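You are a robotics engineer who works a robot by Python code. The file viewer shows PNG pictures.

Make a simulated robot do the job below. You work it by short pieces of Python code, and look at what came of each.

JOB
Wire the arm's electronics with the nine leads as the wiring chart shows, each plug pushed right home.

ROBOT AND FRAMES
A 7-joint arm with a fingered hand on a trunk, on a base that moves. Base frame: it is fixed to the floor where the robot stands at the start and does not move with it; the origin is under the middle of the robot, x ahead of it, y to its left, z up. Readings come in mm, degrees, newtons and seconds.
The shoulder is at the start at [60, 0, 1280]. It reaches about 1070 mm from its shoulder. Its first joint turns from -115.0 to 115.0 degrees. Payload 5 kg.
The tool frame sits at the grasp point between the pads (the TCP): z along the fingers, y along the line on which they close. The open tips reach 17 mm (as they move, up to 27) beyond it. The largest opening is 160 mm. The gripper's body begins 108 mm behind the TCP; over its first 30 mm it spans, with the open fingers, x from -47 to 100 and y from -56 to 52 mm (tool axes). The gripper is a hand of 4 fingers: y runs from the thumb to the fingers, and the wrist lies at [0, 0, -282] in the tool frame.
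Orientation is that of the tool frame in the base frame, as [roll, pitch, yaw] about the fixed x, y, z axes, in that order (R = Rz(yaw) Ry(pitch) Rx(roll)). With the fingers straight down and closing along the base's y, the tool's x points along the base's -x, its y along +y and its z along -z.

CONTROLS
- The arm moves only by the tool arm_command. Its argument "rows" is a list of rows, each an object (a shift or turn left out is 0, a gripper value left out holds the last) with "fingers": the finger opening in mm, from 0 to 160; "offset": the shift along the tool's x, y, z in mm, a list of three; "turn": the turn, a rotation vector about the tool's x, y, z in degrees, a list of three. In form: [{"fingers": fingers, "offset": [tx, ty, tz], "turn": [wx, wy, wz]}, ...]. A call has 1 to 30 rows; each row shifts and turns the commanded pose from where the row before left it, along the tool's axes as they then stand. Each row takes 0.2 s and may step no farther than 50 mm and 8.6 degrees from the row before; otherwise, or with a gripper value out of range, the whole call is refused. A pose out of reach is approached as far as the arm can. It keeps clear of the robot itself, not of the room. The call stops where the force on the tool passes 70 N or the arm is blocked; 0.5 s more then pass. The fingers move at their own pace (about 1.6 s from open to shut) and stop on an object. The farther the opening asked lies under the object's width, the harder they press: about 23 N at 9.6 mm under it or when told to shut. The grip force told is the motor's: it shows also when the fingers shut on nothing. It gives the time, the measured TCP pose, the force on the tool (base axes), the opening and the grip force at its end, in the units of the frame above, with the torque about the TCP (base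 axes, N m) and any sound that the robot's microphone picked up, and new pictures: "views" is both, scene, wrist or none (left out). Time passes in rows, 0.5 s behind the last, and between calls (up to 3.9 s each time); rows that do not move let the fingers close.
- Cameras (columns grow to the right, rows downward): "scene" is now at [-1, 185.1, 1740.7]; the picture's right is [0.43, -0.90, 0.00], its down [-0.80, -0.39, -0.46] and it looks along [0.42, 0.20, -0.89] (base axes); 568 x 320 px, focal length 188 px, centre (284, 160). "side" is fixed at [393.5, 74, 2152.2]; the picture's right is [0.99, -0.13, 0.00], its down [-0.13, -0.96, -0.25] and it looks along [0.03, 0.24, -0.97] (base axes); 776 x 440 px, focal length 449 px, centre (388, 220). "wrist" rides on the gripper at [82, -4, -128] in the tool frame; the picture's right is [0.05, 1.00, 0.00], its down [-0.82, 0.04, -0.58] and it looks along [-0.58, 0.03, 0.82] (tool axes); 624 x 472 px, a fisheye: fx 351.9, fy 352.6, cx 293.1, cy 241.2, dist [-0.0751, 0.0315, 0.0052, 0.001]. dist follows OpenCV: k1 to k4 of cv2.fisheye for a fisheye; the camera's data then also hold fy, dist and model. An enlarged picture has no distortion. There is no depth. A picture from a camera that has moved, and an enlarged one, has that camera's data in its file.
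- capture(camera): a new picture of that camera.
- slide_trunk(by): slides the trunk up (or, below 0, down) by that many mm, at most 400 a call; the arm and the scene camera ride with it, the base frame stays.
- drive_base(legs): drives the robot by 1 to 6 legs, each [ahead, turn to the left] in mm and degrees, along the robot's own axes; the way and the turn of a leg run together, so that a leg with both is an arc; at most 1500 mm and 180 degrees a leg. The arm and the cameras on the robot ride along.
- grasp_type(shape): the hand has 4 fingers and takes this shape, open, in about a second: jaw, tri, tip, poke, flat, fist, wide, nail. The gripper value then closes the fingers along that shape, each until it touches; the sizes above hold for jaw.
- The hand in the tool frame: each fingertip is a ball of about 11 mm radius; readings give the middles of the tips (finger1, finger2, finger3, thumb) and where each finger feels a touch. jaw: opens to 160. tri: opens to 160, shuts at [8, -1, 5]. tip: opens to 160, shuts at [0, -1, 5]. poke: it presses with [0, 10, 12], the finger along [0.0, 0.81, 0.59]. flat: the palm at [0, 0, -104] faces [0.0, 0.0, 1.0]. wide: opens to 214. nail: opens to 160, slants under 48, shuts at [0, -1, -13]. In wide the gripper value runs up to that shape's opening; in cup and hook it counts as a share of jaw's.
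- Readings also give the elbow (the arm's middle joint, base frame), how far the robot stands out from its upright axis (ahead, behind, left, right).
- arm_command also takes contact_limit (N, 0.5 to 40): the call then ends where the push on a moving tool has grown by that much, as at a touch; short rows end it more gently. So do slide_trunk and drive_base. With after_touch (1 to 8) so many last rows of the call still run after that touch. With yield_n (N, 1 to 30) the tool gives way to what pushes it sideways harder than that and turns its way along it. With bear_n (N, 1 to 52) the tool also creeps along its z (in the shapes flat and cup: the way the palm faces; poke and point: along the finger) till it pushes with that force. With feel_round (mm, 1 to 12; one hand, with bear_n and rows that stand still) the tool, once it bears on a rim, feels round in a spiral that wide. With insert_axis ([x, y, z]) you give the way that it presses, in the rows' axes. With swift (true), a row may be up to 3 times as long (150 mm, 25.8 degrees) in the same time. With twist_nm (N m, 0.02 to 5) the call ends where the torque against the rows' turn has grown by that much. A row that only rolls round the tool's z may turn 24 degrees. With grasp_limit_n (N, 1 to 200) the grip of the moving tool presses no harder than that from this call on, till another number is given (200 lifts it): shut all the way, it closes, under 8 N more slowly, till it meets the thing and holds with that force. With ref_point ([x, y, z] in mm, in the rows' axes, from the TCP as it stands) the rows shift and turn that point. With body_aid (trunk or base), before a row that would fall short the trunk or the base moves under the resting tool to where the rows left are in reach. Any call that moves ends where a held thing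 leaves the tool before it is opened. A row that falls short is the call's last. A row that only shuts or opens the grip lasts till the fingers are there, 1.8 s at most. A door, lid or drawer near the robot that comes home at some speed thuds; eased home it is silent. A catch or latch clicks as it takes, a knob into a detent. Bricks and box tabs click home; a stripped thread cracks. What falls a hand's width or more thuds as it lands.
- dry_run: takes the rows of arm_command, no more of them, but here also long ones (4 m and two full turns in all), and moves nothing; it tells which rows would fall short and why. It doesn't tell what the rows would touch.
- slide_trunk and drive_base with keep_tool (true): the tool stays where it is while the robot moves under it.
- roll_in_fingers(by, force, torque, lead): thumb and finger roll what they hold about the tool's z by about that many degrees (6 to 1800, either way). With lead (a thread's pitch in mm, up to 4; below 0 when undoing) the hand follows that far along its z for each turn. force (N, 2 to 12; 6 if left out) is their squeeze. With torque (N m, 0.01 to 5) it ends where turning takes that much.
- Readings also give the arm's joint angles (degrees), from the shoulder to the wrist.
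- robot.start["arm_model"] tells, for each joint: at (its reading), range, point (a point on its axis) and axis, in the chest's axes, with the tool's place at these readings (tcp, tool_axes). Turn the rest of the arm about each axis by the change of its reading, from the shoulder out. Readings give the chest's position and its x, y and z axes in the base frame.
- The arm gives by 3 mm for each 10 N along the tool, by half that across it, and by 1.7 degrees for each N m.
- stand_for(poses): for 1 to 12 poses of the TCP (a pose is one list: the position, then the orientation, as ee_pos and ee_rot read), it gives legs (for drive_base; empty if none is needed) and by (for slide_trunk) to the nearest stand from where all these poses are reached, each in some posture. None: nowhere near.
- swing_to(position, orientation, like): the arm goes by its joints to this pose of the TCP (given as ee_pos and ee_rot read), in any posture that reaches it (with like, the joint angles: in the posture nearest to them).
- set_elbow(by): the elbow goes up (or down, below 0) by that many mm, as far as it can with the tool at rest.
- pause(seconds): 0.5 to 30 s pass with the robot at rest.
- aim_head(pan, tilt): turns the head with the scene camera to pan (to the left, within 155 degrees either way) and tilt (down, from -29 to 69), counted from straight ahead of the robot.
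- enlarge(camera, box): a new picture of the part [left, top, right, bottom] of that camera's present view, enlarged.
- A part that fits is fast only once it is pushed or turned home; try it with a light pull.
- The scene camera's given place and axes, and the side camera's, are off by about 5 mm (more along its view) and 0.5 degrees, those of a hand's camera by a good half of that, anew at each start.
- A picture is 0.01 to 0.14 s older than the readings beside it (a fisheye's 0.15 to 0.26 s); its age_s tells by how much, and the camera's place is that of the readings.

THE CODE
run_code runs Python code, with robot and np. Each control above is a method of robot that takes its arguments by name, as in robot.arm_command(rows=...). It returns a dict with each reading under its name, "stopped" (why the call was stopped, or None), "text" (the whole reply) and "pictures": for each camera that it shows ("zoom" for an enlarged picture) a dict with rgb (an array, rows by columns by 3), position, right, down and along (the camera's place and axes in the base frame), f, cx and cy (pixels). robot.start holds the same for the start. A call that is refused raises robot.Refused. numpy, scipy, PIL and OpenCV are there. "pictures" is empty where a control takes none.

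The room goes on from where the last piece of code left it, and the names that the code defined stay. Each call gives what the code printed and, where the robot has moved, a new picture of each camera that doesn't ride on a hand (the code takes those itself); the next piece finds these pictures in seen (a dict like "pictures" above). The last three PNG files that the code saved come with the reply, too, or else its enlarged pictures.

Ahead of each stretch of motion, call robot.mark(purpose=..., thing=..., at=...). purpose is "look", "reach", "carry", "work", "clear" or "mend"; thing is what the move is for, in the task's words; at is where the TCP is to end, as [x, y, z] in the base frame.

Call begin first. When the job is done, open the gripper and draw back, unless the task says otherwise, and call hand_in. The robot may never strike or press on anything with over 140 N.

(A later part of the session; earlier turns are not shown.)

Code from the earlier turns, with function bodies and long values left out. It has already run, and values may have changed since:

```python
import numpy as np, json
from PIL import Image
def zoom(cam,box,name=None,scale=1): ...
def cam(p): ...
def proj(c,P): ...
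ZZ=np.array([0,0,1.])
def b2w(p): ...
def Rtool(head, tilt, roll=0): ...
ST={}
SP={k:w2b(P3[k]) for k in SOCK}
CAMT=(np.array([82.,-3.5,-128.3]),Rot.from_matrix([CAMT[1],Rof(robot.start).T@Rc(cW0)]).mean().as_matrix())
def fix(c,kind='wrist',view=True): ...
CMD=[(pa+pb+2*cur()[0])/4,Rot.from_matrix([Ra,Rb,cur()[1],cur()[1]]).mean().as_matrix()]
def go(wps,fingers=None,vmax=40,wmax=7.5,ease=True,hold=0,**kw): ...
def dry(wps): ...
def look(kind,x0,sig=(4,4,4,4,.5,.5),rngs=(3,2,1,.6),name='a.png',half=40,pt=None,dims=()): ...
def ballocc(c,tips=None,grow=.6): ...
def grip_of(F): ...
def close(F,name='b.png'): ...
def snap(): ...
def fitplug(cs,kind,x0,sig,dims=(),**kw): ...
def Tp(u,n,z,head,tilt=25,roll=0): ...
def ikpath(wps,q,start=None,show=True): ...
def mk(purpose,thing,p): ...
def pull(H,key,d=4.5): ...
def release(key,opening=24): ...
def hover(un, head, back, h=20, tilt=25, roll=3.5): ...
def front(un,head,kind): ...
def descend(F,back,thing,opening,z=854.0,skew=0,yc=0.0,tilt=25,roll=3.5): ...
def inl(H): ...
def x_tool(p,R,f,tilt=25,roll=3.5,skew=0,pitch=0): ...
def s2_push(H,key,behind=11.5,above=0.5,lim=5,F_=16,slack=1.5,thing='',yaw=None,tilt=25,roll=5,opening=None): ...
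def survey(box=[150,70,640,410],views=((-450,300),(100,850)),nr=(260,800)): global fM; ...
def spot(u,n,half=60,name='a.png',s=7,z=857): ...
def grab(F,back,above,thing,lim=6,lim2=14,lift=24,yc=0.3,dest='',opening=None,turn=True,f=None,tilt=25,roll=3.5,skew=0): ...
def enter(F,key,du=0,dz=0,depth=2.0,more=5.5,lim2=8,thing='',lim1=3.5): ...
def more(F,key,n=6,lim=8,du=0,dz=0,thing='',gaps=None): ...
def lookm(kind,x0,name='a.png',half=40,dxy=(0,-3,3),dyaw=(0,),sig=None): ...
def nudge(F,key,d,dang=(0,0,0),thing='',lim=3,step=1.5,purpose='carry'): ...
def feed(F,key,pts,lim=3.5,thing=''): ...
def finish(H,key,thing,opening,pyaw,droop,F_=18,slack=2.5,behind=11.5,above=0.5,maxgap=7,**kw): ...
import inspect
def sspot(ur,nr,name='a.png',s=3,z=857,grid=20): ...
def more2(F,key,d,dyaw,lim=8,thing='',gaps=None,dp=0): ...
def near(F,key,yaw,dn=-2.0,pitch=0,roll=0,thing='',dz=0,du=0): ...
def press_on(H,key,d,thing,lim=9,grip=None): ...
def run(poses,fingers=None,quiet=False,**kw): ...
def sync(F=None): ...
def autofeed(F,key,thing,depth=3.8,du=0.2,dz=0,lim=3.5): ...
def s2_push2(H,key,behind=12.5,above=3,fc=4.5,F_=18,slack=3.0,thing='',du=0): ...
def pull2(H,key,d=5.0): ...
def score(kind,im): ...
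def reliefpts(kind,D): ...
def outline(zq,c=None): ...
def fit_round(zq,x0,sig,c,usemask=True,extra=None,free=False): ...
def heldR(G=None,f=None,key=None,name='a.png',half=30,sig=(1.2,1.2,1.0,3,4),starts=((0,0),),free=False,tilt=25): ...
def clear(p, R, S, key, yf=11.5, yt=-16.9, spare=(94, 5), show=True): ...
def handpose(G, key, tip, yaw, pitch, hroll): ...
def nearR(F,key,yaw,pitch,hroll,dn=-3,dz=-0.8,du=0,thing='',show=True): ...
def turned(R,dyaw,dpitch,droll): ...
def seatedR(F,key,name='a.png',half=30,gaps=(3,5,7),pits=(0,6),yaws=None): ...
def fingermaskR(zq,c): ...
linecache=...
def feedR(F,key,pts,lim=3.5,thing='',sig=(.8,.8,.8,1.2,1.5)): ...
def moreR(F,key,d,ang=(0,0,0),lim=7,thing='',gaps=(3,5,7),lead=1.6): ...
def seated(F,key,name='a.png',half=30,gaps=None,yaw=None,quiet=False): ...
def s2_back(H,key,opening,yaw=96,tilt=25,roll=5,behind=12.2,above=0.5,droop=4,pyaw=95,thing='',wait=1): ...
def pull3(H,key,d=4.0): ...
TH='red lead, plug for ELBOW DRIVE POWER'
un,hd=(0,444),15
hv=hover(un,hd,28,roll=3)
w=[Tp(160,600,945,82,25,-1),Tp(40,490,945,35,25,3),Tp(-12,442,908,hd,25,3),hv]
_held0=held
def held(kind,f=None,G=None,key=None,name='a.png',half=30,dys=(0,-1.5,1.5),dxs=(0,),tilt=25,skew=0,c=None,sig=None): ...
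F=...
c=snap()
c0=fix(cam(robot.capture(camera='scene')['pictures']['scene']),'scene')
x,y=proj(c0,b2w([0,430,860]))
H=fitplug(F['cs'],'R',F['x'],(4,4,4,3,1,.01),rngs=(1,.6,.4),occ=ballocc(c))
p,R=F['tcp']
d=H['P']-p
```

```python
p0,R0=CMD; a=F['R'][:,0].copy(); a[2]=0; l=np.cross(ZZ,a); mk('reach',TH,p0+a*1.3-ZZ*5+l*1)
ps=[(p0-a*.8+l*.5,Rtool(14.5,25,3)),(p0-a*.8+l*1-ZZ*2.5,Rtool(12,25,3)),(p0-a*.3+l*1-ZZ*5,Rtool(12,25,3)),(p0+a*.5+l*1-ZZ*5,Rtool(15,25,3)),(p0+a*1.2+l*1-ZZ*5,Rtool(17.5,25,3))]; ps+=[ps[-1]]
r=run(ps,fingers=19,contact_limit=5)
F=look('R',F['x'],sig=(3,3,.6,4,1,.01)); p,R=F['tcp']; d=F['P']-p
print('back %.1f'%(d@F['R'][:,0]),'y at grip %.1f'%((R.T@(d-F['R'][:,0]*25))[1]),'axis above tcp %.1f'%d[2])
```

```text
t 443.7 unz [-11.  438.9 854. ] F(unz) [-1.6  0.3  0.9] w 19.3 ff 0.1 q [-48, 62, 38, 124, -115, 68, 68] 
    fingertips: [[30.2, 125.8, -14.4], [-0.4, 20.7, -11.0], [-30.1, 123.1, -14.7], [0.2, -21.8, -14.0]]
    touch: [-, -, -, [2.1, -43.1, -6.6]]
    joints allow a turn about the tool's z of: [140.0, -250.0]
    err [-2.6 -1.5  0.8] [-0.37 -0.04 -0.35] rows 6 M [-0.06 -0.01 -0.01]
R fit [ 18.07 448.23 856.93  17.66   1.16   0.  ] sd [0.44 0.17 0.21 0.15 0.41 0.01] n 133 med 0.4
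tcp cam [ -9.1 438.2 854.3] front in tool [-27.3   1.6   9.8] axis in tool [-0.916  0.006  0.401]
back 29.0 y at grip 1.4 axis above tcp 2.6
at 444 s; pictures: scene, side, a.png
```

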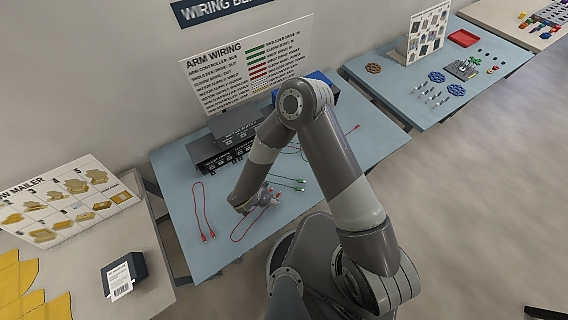

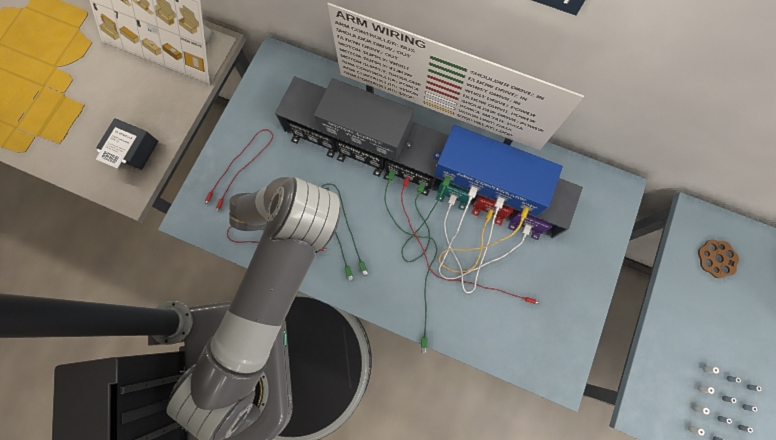

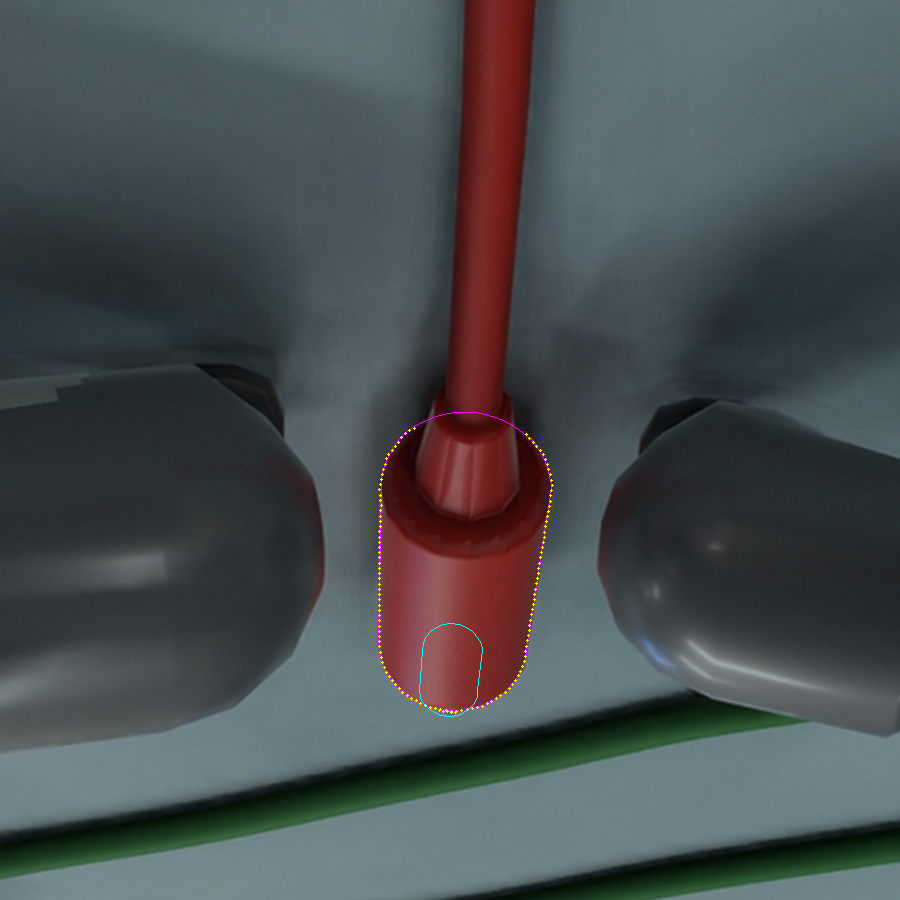

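```python
F=grab(F,27.6,3.6,TH,lim=8,lim2=15,yc=0.4,roll=3.0,skew=0.5)
```

```text
shift [ 1.   1.4 -1. ]
down [ -9.4 439.2 852.6] [-1.  -0.8  3.7] [None, None, None, [0.8, -41.9, -6.7]] None
shut 4.1 8.1 [[29.5, 119.6, -11.1], [0.2, 11.6, -11.5], [-30.3, 99.6, 2.8], [-0.6, -16.8, -13.7]] [[33.8, 119.3, -2.7], [-4.1, 3.8, -2.9], None, [-3.0, -7.9, -2.4]]
t 448.5 unz [ -8.3 440.3 875.5] F(unz) [-0.2  0.6  0.1] w 2.6 ff 14.6 q [-46, 58, 40, 126, -114, 67, 67] 
    fingertips: [[29.4, 98.1, 3.4], [0.2, 11.7, -11.1], [-29.8, 95.0, 4.1], [-0.4, -15.9, -13.1]]
    touch: [-, [-4.8, 5.5, -1.7], -, [-2.8, -7.6, -1.7]]
    joints allow a turn about the tool's z of: [140.0, -240.0]
    err [-0.8 -1.5 -0.7] [ 0.15  0.11 -0.16] rows 3 M [ 0.01 -0.01  0.01]
inl 110 / 117 x [ 19.8 449.3 880.2  18.3   2.    0. ] sd [0.81 0.32 0.37 0.11 0.63] front in tool [-26.8  -0.8   9. ] axis in tool [-0.921  0.005  0.389] back 28.2 above 2.1
at 448 s; pictures: scene, side, a.png
```

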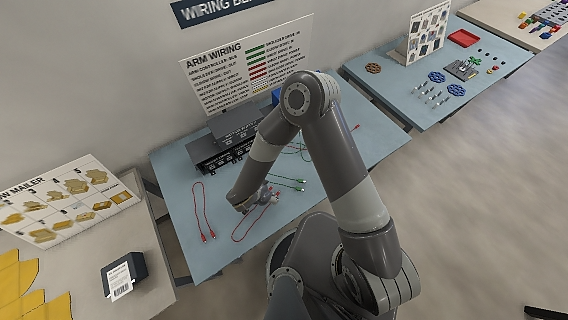

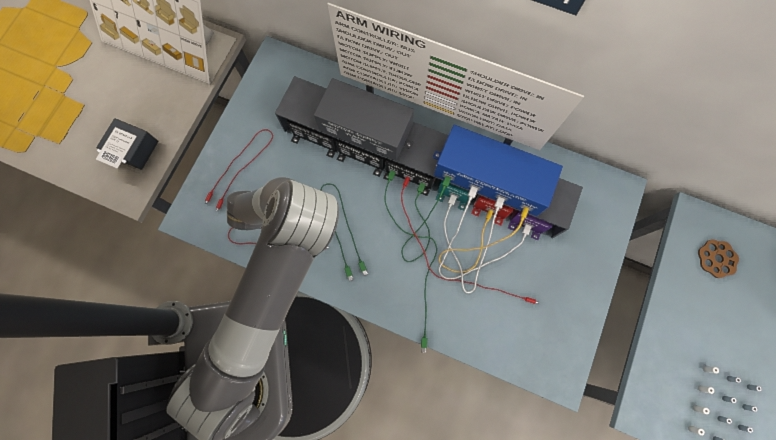

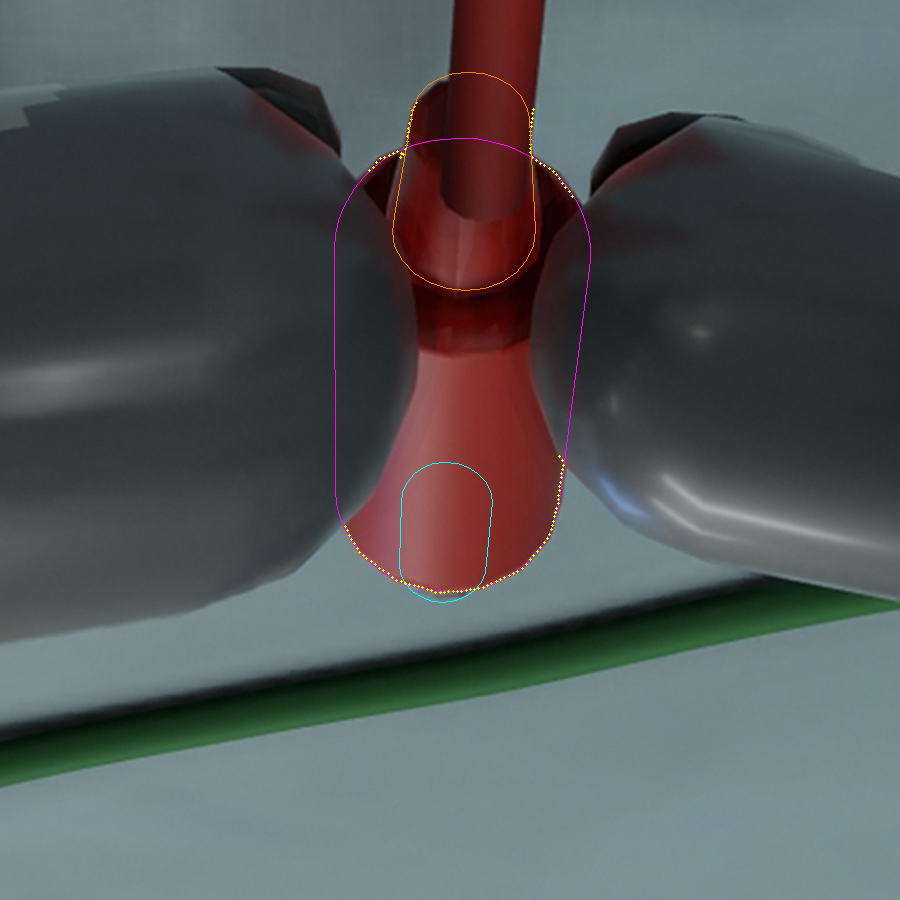

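```python
def patch(fn,a,b):
    src=inspect.getsource(globals()[fn]); assert a in src; src=src.replace(a,b); nm='<%s%d>'%(fn,len(src))
    linecache.cache[nm]=(len(src),None,src.splitlines(True),nm); exec(compile(src,nm,'exec'),globals())
patch('fit_round',"D=dict(DIM['R']);","D=dict(DIM['R'],W=12.85,H=12.85);")
key='E_PWR'; G=grip_of(F); v=CAMT[0]-G[0]; G=(G[0]+v/np.linalg.norm(v)*1.7,G[1])
t,R,r_=handpose(G,key,[0,5,0],95.5,0,2); clear(t,R,SP[key],key)
sync(F)
t,Rt,rr=handpose(G,key,[1.5,-9.5,5],95.5,-0.5,2)
w=[Tp(5,470,912,35,25,3),Tp(24,555,925,76,25,2.5),(t+b2w([2,-30,10]),Rt),(t,Rt)]
dry(w); mk('carry',TH,t)
r=go(w,fingers=0,vmax=28,wmax=7,hold=3)
F=held('R',G=G,key=key,dys=(0,1)); close(F)
```

```text
{'thumb': 35.3, 'finger': 98.3, 'spare': 179.8, 'th_cable': 41.0, 'fi_cable': 104.1, 'face': -0.8, 'table': 9.5}
every row is in reach

t 451.9 unz [ 25.3 652.  888.7] F(unz) [-0.2  0.6  0.2] w 2.6 ff 15.2 q [-45, 53, 18, 106, -87, 10, -20] 
    mean force: [0.48, 0.27, -0.2]
    fingertips: [[29.9, 97.7, 4.1], [0.2, 11.7, -11.1], [-29.8, 95.0, 4.1], [-0.4, -15.9, -13.1]]
    touch: [-, [-4.4, 4.9, -2.7], -, [-2.9, -8.1, -2.2]]
    joints allow a turn about the tool's z of: [360.0, -150.0]
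    err [-1.1 -1.  -0.3] [-0.08 -0.06 -0.29] rows 17 M [-0.04 -0.01 -0.01]
inl 97 / 100 x [ 25.6 679.9 892.6  94.3   0.8   0. ] sd [0.1  0.57 0.28 0.12 0.51] front in tool [-26.   -1.2   7.1] axis in tool [-0.932 -0.012  0.363] back 26.8 above 2.8 
socket E_PWR [ 22.84 697.13 887.59   6.4    6.4 ] d [ 0.34 -1.    0.99] n 47 med 0.15
tip-socket [ 2.12 -8.25  5.16] axis at mouth [1.5  5.28] body gap 17.23 ang [94.3  0.8  0. ]
finger3 gap to face 12.3
sight error u,z [1.02 0.39] tip n -8.3
at 452 s; pictures: scene, side, a.png, b.png
```

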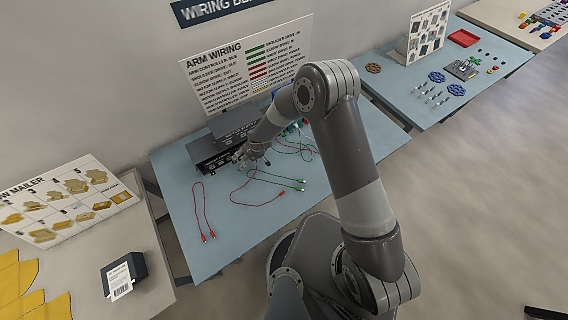

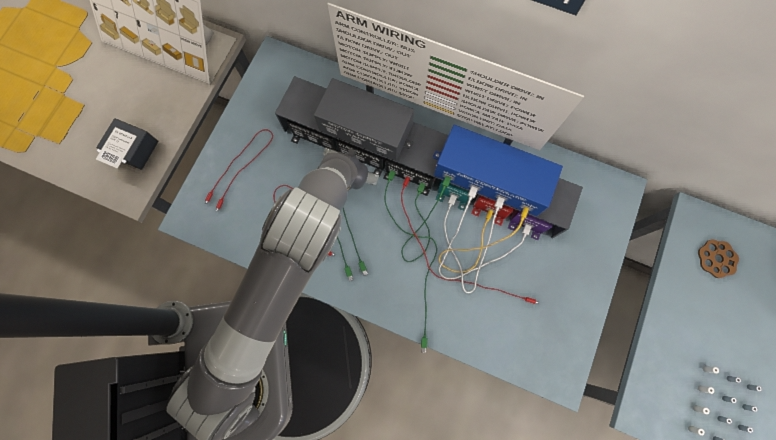

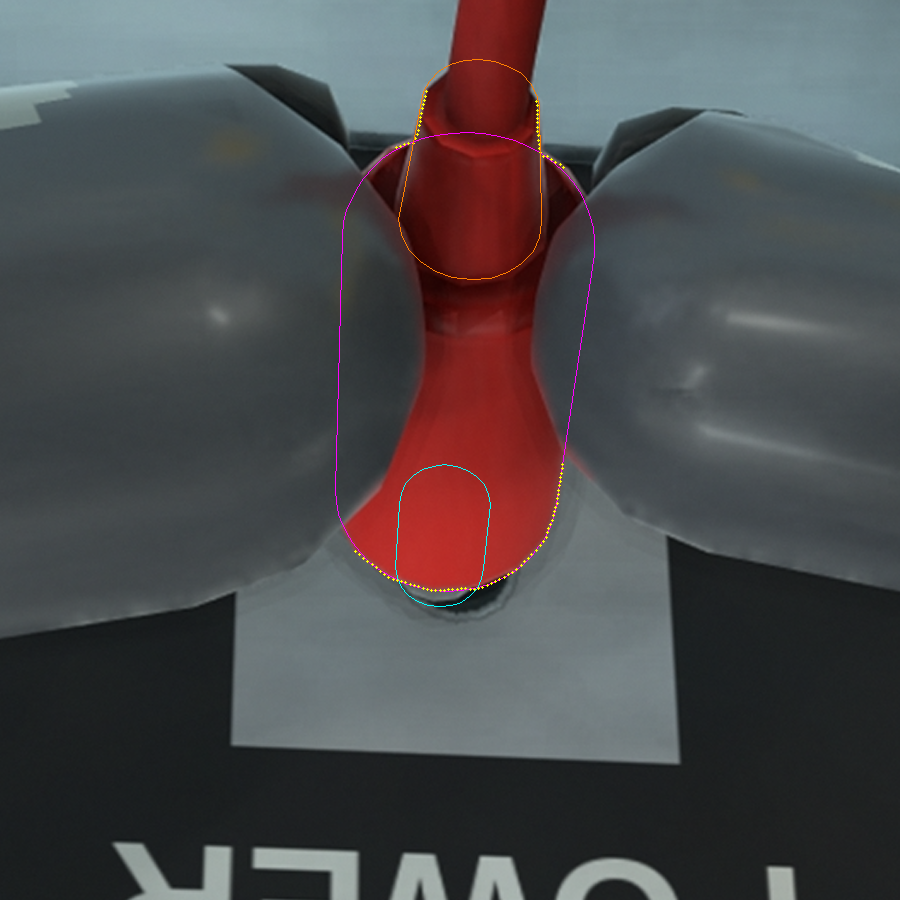

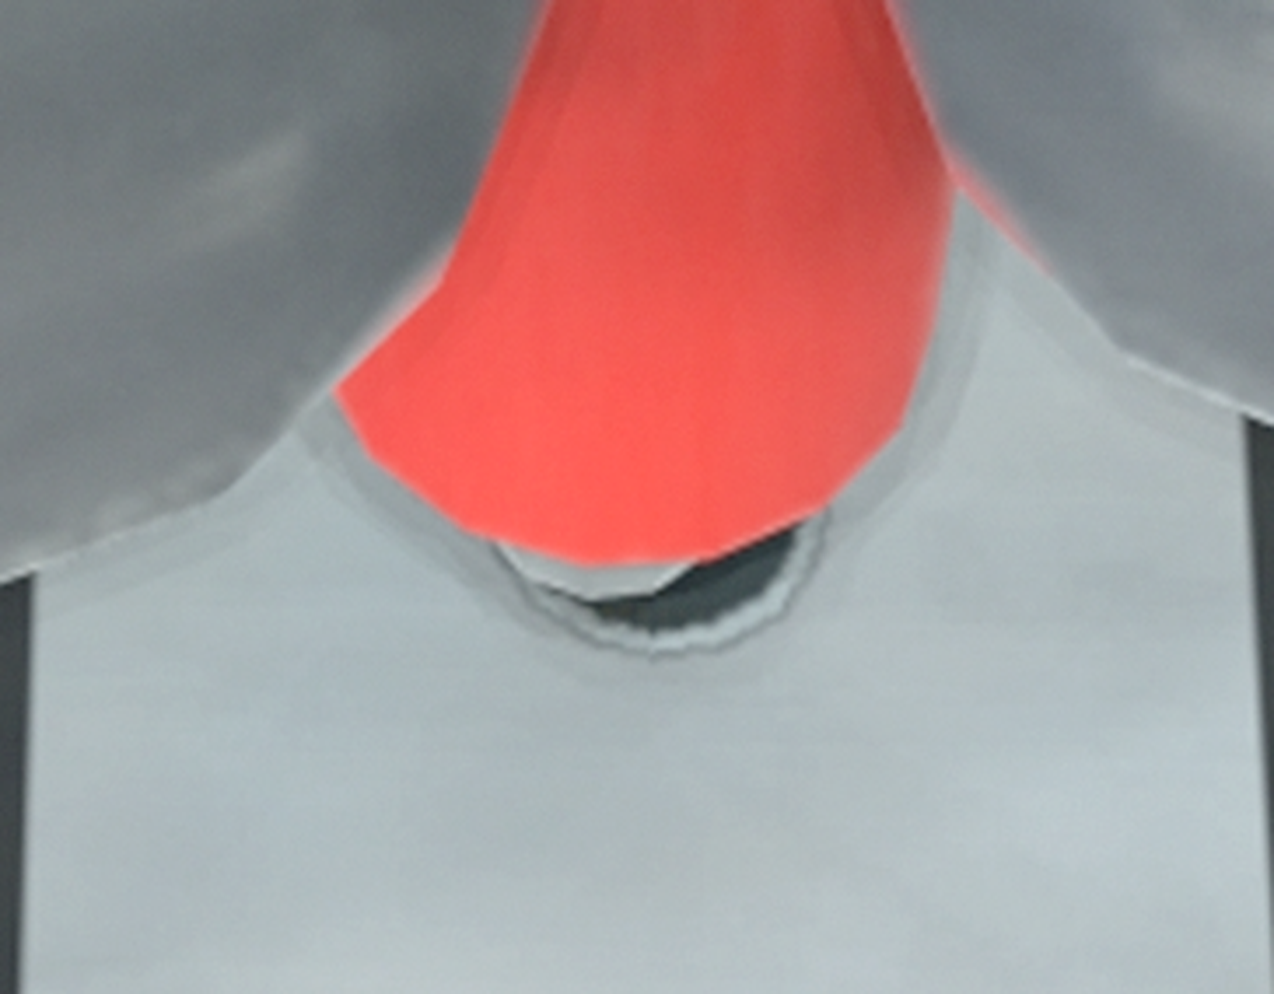

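```python
G=grip_of(F)
F=nearR(F,key,95.3,-0.3,2,dn=-3,dz=-0.6,du=0.3,thing=TH)
```

```text
{'thumb': 36.5, 'finger': 98.6, 'spare': 180.0, 'th_cable': 42.4, 'fi_cable': 104.3, 'face': 1.9, 'table': 10.7}
t 453.3 unz [ 25.3 658.7 886.2] F(unz) [ 1.1 -0.1 -0.6] w 2.6 ff 15.0 q [-42, 54, 22, 104, -82, 13, -30] 
    mean force: [0.33, 0.04, -0.67]
    fingertips: [[29.9, 97.7, 4.1], [0.2, 11.7, -11.1], [-29.8, 95.0, 4.1], [-0.4, -15.9, -13.1]]
    touch: [-, [-4.4, 5.1, -1.8], -, [-3.5, -8.0, -2.6]]
    joints allow a turn about the tool's z of: [340.0, -140.0]
    err [-0.3  0.4  0.3] [ 0.16  0.07 -0.38] rows 5 M [-0.01 -0.03 -0.04]
inl 89 / 101 x [ 24.9 686.2 889.4  95.2  -0.4   0. ] sd [0.15 0.88 0.45 0.11 0.68] front in tool [-26.1  -1.3   7.2] axis in tool [-0.929 -0.012  0.371] back 26.9 above 3.0 
socket E_PWR [ 22.75 697.75 886.98   6.4    6.4 ] d [ 0.25 -0.38  0.38] n 46 med 0.13
tip-socket [ 1.36 -2.6   2.32] axis at mouth [1.12 2.3 ] body gap 11.57 ang [95.2 -0.4  0. ]
finger3 gap to face 8.2
sight error u,z [0.96 0.57] tip n -2.6
{'thumb': 38.4, 'finger': 98.0, 'spare': 179.6, 'th_cable': 42.4, 'fi_cable': 103.1, 'face': 8.0, 'table': 12.6}
at 453 s; pictures: scene, side, a.png, b.png
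```

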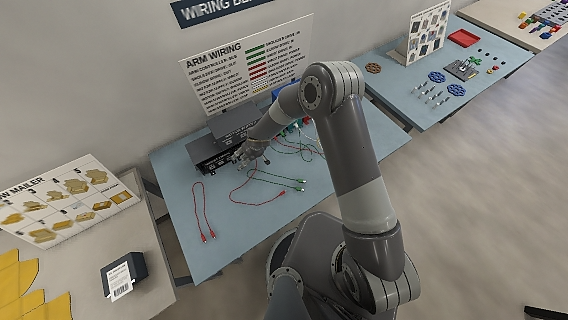

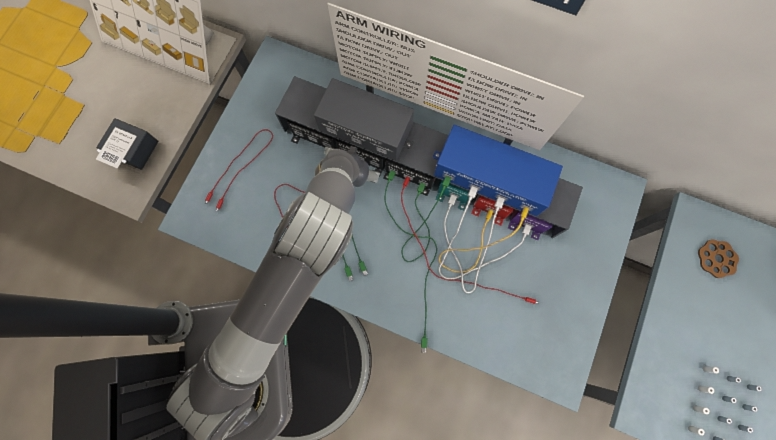

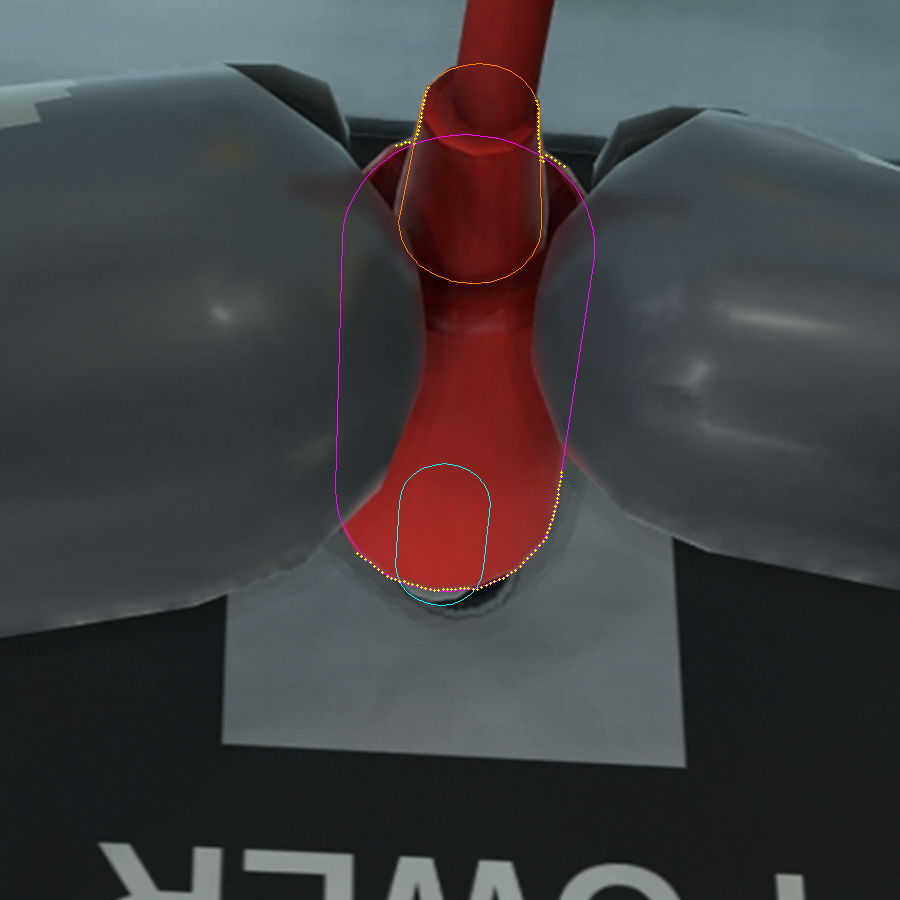

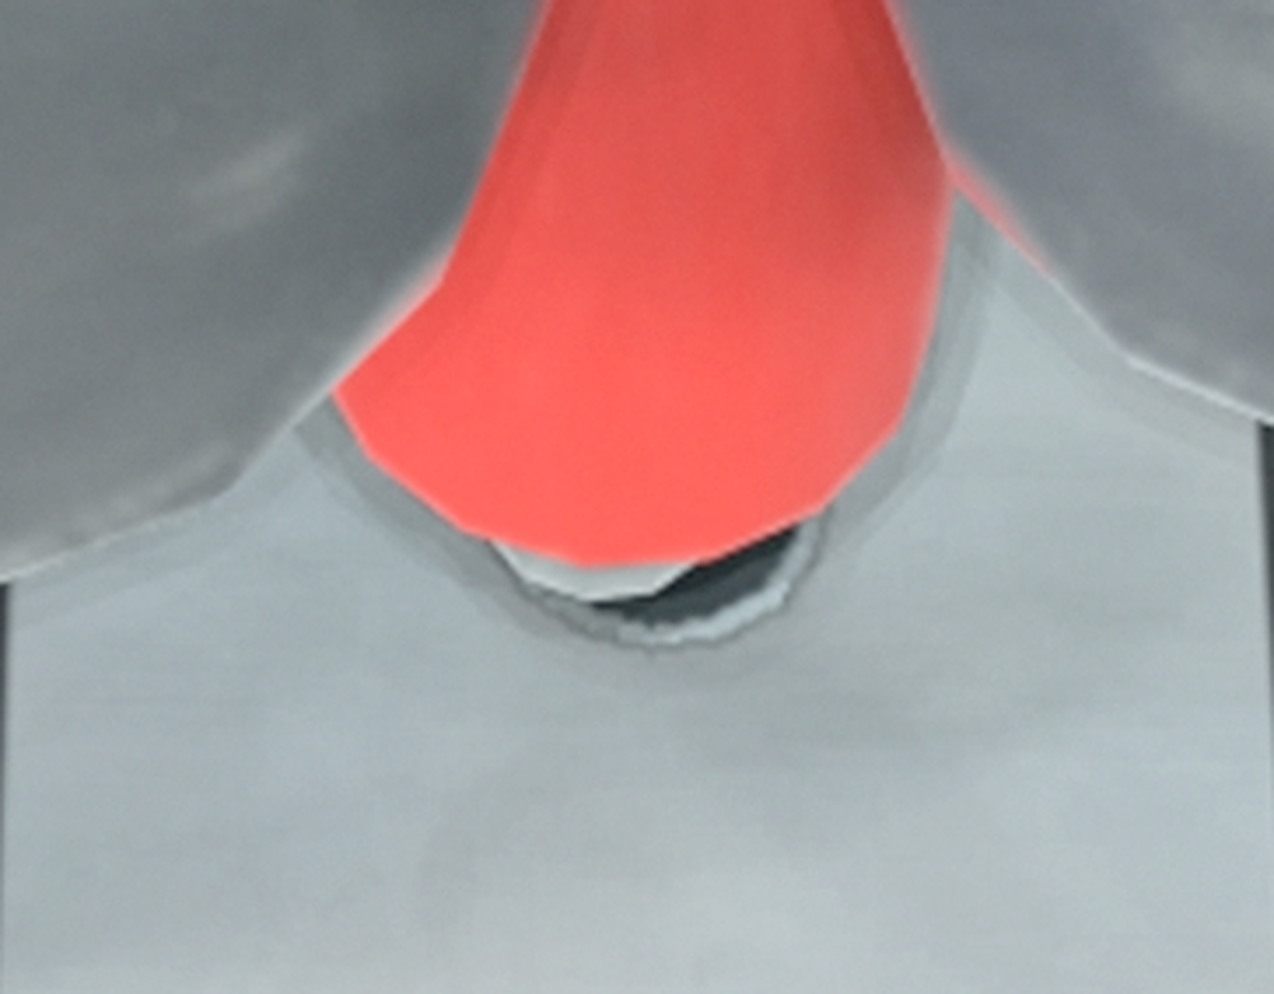

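```python
F=feedR(F,key,[(-0.6,0.3,-1.5),(-0.9,1.2,-2.2),(-1.0,2.6,-2.3),(-1.1,4.1,-2.3),(-1.2,5.6,-2.3)],lim=4,thing=TH)
```

```text
t 454.6 unz [ 24.7 662.8 882.9] F(unz) [ 0.2 -1.3  0. ] w 2.6 ff 15.0 q [-42, 55, 23, 103, -81, 14, -32] 
    fingertips: [[29.9, 97.7, 4.1], [0.2, 11.7, -11.1], [-29.8, 95.0, 4.1], [-0.4, -15.9, -13.1]]
    touch: [-, [-4.4, 4.9, -1.6], -, [-3.5, -8.2, -1.7]]
    joints allow a turn about the tool's z of: [340.0, -140.0]
    err [ 0.3 -1.1 -0.7] [ 0.25  0.17 -0.34] rows 6 M [ 0.01 -0.02 -0.01]
inl 88 / 98 x [ 23.  691.  886.9  95.1  -0.    0. ] sd [0.11 0.63 0.32 0.12 0.56] front in tool [-26.1  -1.4   7.1] axis in tool [-0.931 -0.015  0.364] back 26.9 above 2.8 
socket E_PWR [ 22.66 697.23 887.82   6.4    6.4 ] d [ 0.16 -0.9   1.22] n 50 med 0.15
tip-socket [-0.49  2.7  -0.94] axis at mouth [-0.24 -0.94] body gap 6.26 ang [95.1 -0.   0. ]
finger3 gap to face 3.0
sight error u,z [-0.13  0.3 ] tip n 2.7
{'thumb': 35.6, 'finger': 99.1, 'spare': 180.7, 'th_cable': 41.2, 'fi_cable': 104.6, 'face': 2.9, 'table': 9.3}
at 455 s; pictures: scene, side, a.png, b.png
```

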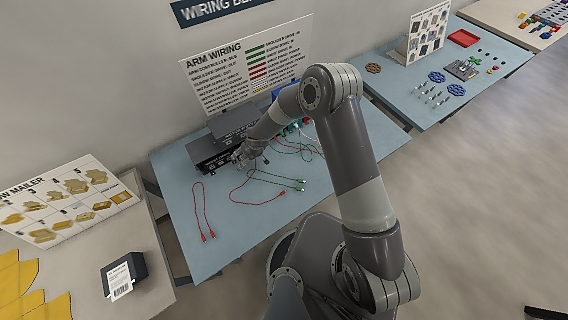

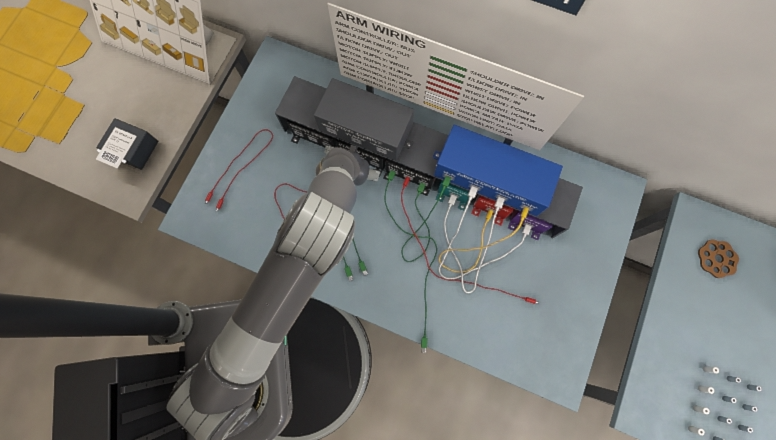

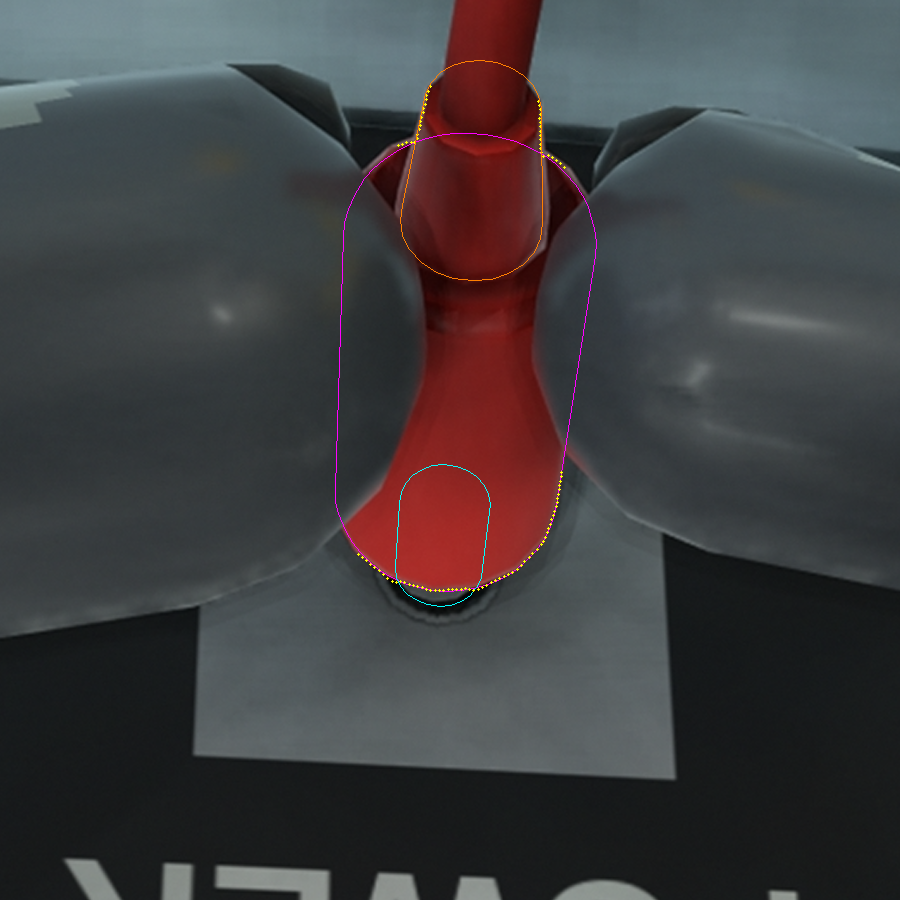

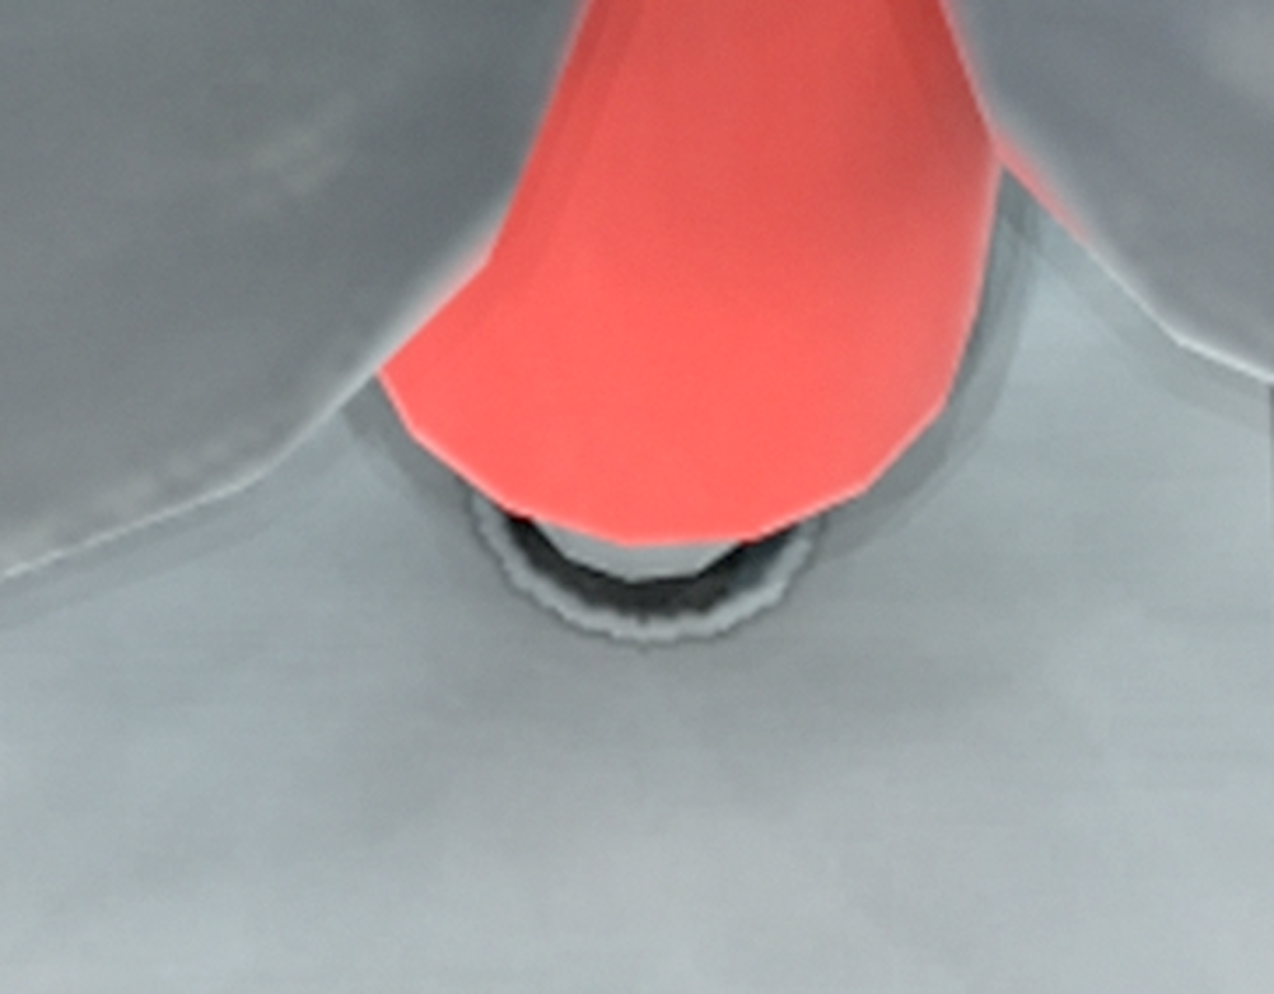

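```python
H=moreR(F,key,(-2.4,6.5,0.6),(0.3,0,0),lim=9,thing=TH)
```

```text
t 456.2 unz [ 22.8 667.3 883.4] F(unz) [ 1.6 -6.5 -0.6] w 2.6 ff 14.7 q [-41, 56, 24, 102, -80, 15, -34] 
    fingertips: [[29.9, 97.7, 4.1], [0.2, 11.7, -11.1], [-29.8, 95.0, 4.1], [-0.4, -15.9, -13.1]]
    touch: [-, [-2.8, 4.7, -2.1], -, [-4.0, -7.7, -0.1]]
    joints allow a turn about the tool's z of: [340.0, -130.0]
    err [ 0.8 -3.  -0.8] [ 0.15  0.16 -0.34] rows 7 M [ 0.01 -0.   -0.07]
inl 92 / 97 sd [0.07 0.38 0.18 0.12 0.47] front in tool [-24.3  -1.8   5.4] rear in tool [ 1.6 -0.9 -5.4]
tip-socket [-0.21  3.86 -0.13] axis at mouth [ 0.08 -0.03] body gap 5.11 ang [94.4 -1.5  0. ]
finger3 gap to face -0.1
{'thumb': 35.2, 'finger': 99.3, 'spare': 180.1, 'th_cable': 41.8, 'fi_cable': 105.1, 'face': -0.2, 'table': 9.5}
at 456 s; pictures: scene, side, a.png, b.png
```

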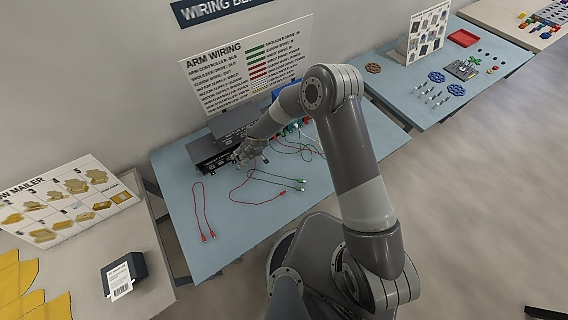

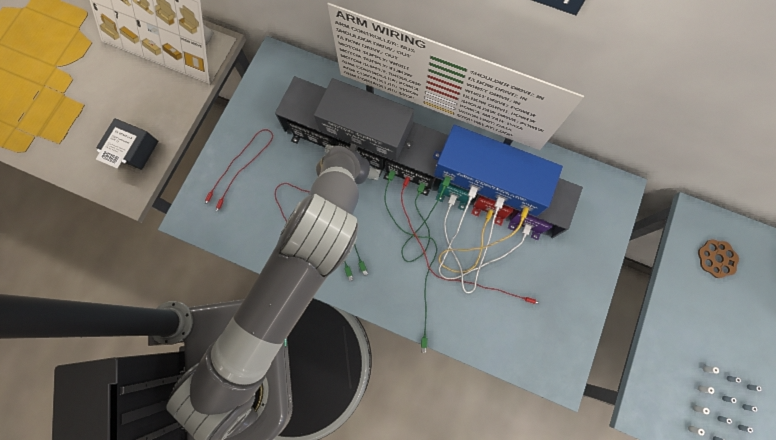

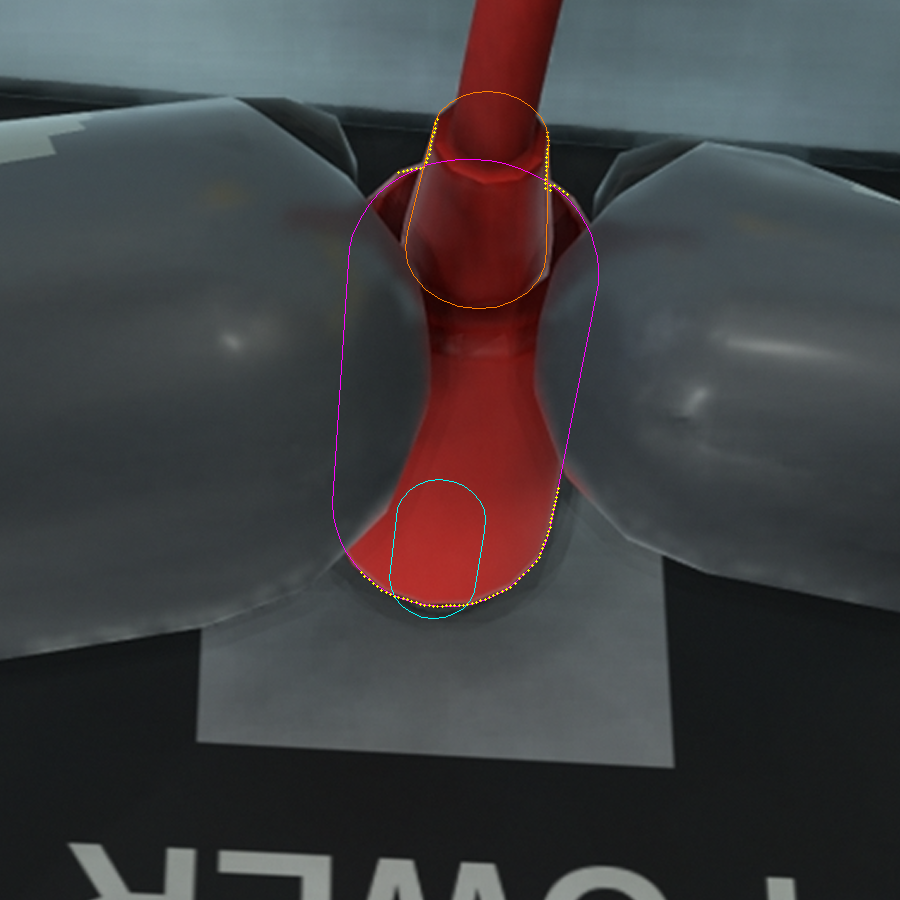

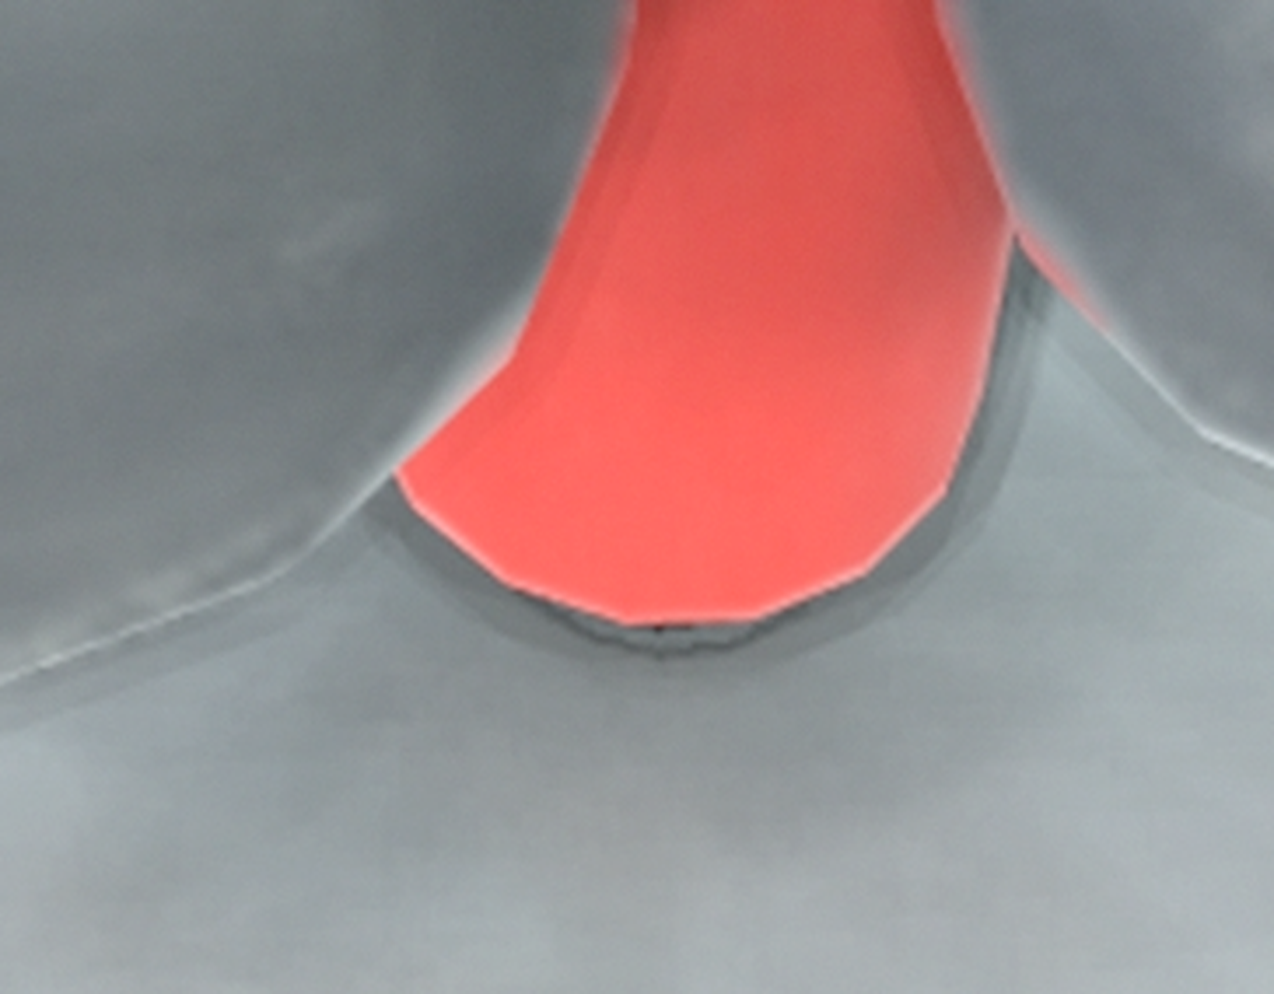

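```python
H=moreR(H,key,(-0.3,2.0,0.1),(0,0,0),lim=4,thing=TH)
```

```text
t 457.6 unz [ 23.2 668.2 883.6] F(unz) [-0.  -1.9  0.3] w 2.6 ff 15.6 q [-41, 56, 24, 102, -79, 16, -35] STOP:stopped in row 3: the force on the tool changed by as much as was asked; the commanded pose now lies on the row's line, as far along as the tool got
    fingertips: [[29.9, 97.7, 4.1], [0.2, 11.7, -11.1], [-29.8, 95.0, 4.1], [-0.4, -15.9, -13.1]]
    touch: [-, [-2.0, 5.3, -3.4], -, [-3.8, -7.9, -0.4]]
    joints allow a turn about the tool's z of: [340.0, -140.0]
    stopped in row 3: the force on the tool changed by as much as was asked; the commanded pose now lies on the row's line, as far along as the tool got
    err [ 1.5 -4.2 -0.7] [ 0.15  0.16 -0.34] rows 3 M [-0.01  0.04 -0.03]
inl 94 / 96 sd [0.07 0.36 0.17 0.12 0.44] front in tool [-24.3  -2.1   5.8] rear in tool [ 1.6 -0.8 -4.7]
tip-socket [-0.23  4.96 -0.12] axis at mouth [ 0.09 -0.03] body gap 4.02 ang [93.7 -1.   0. ]
finger3 gap to face -1.1
{'thumb': 35.4, 'finger': 99.6, 'spare': 180.3, 'th_cable': 42.2, 'fi_cable': 105.5, 'face': -1.2, 'table': 10.0}
at 458 s; pictures: scene, side, a.png, b.png
```

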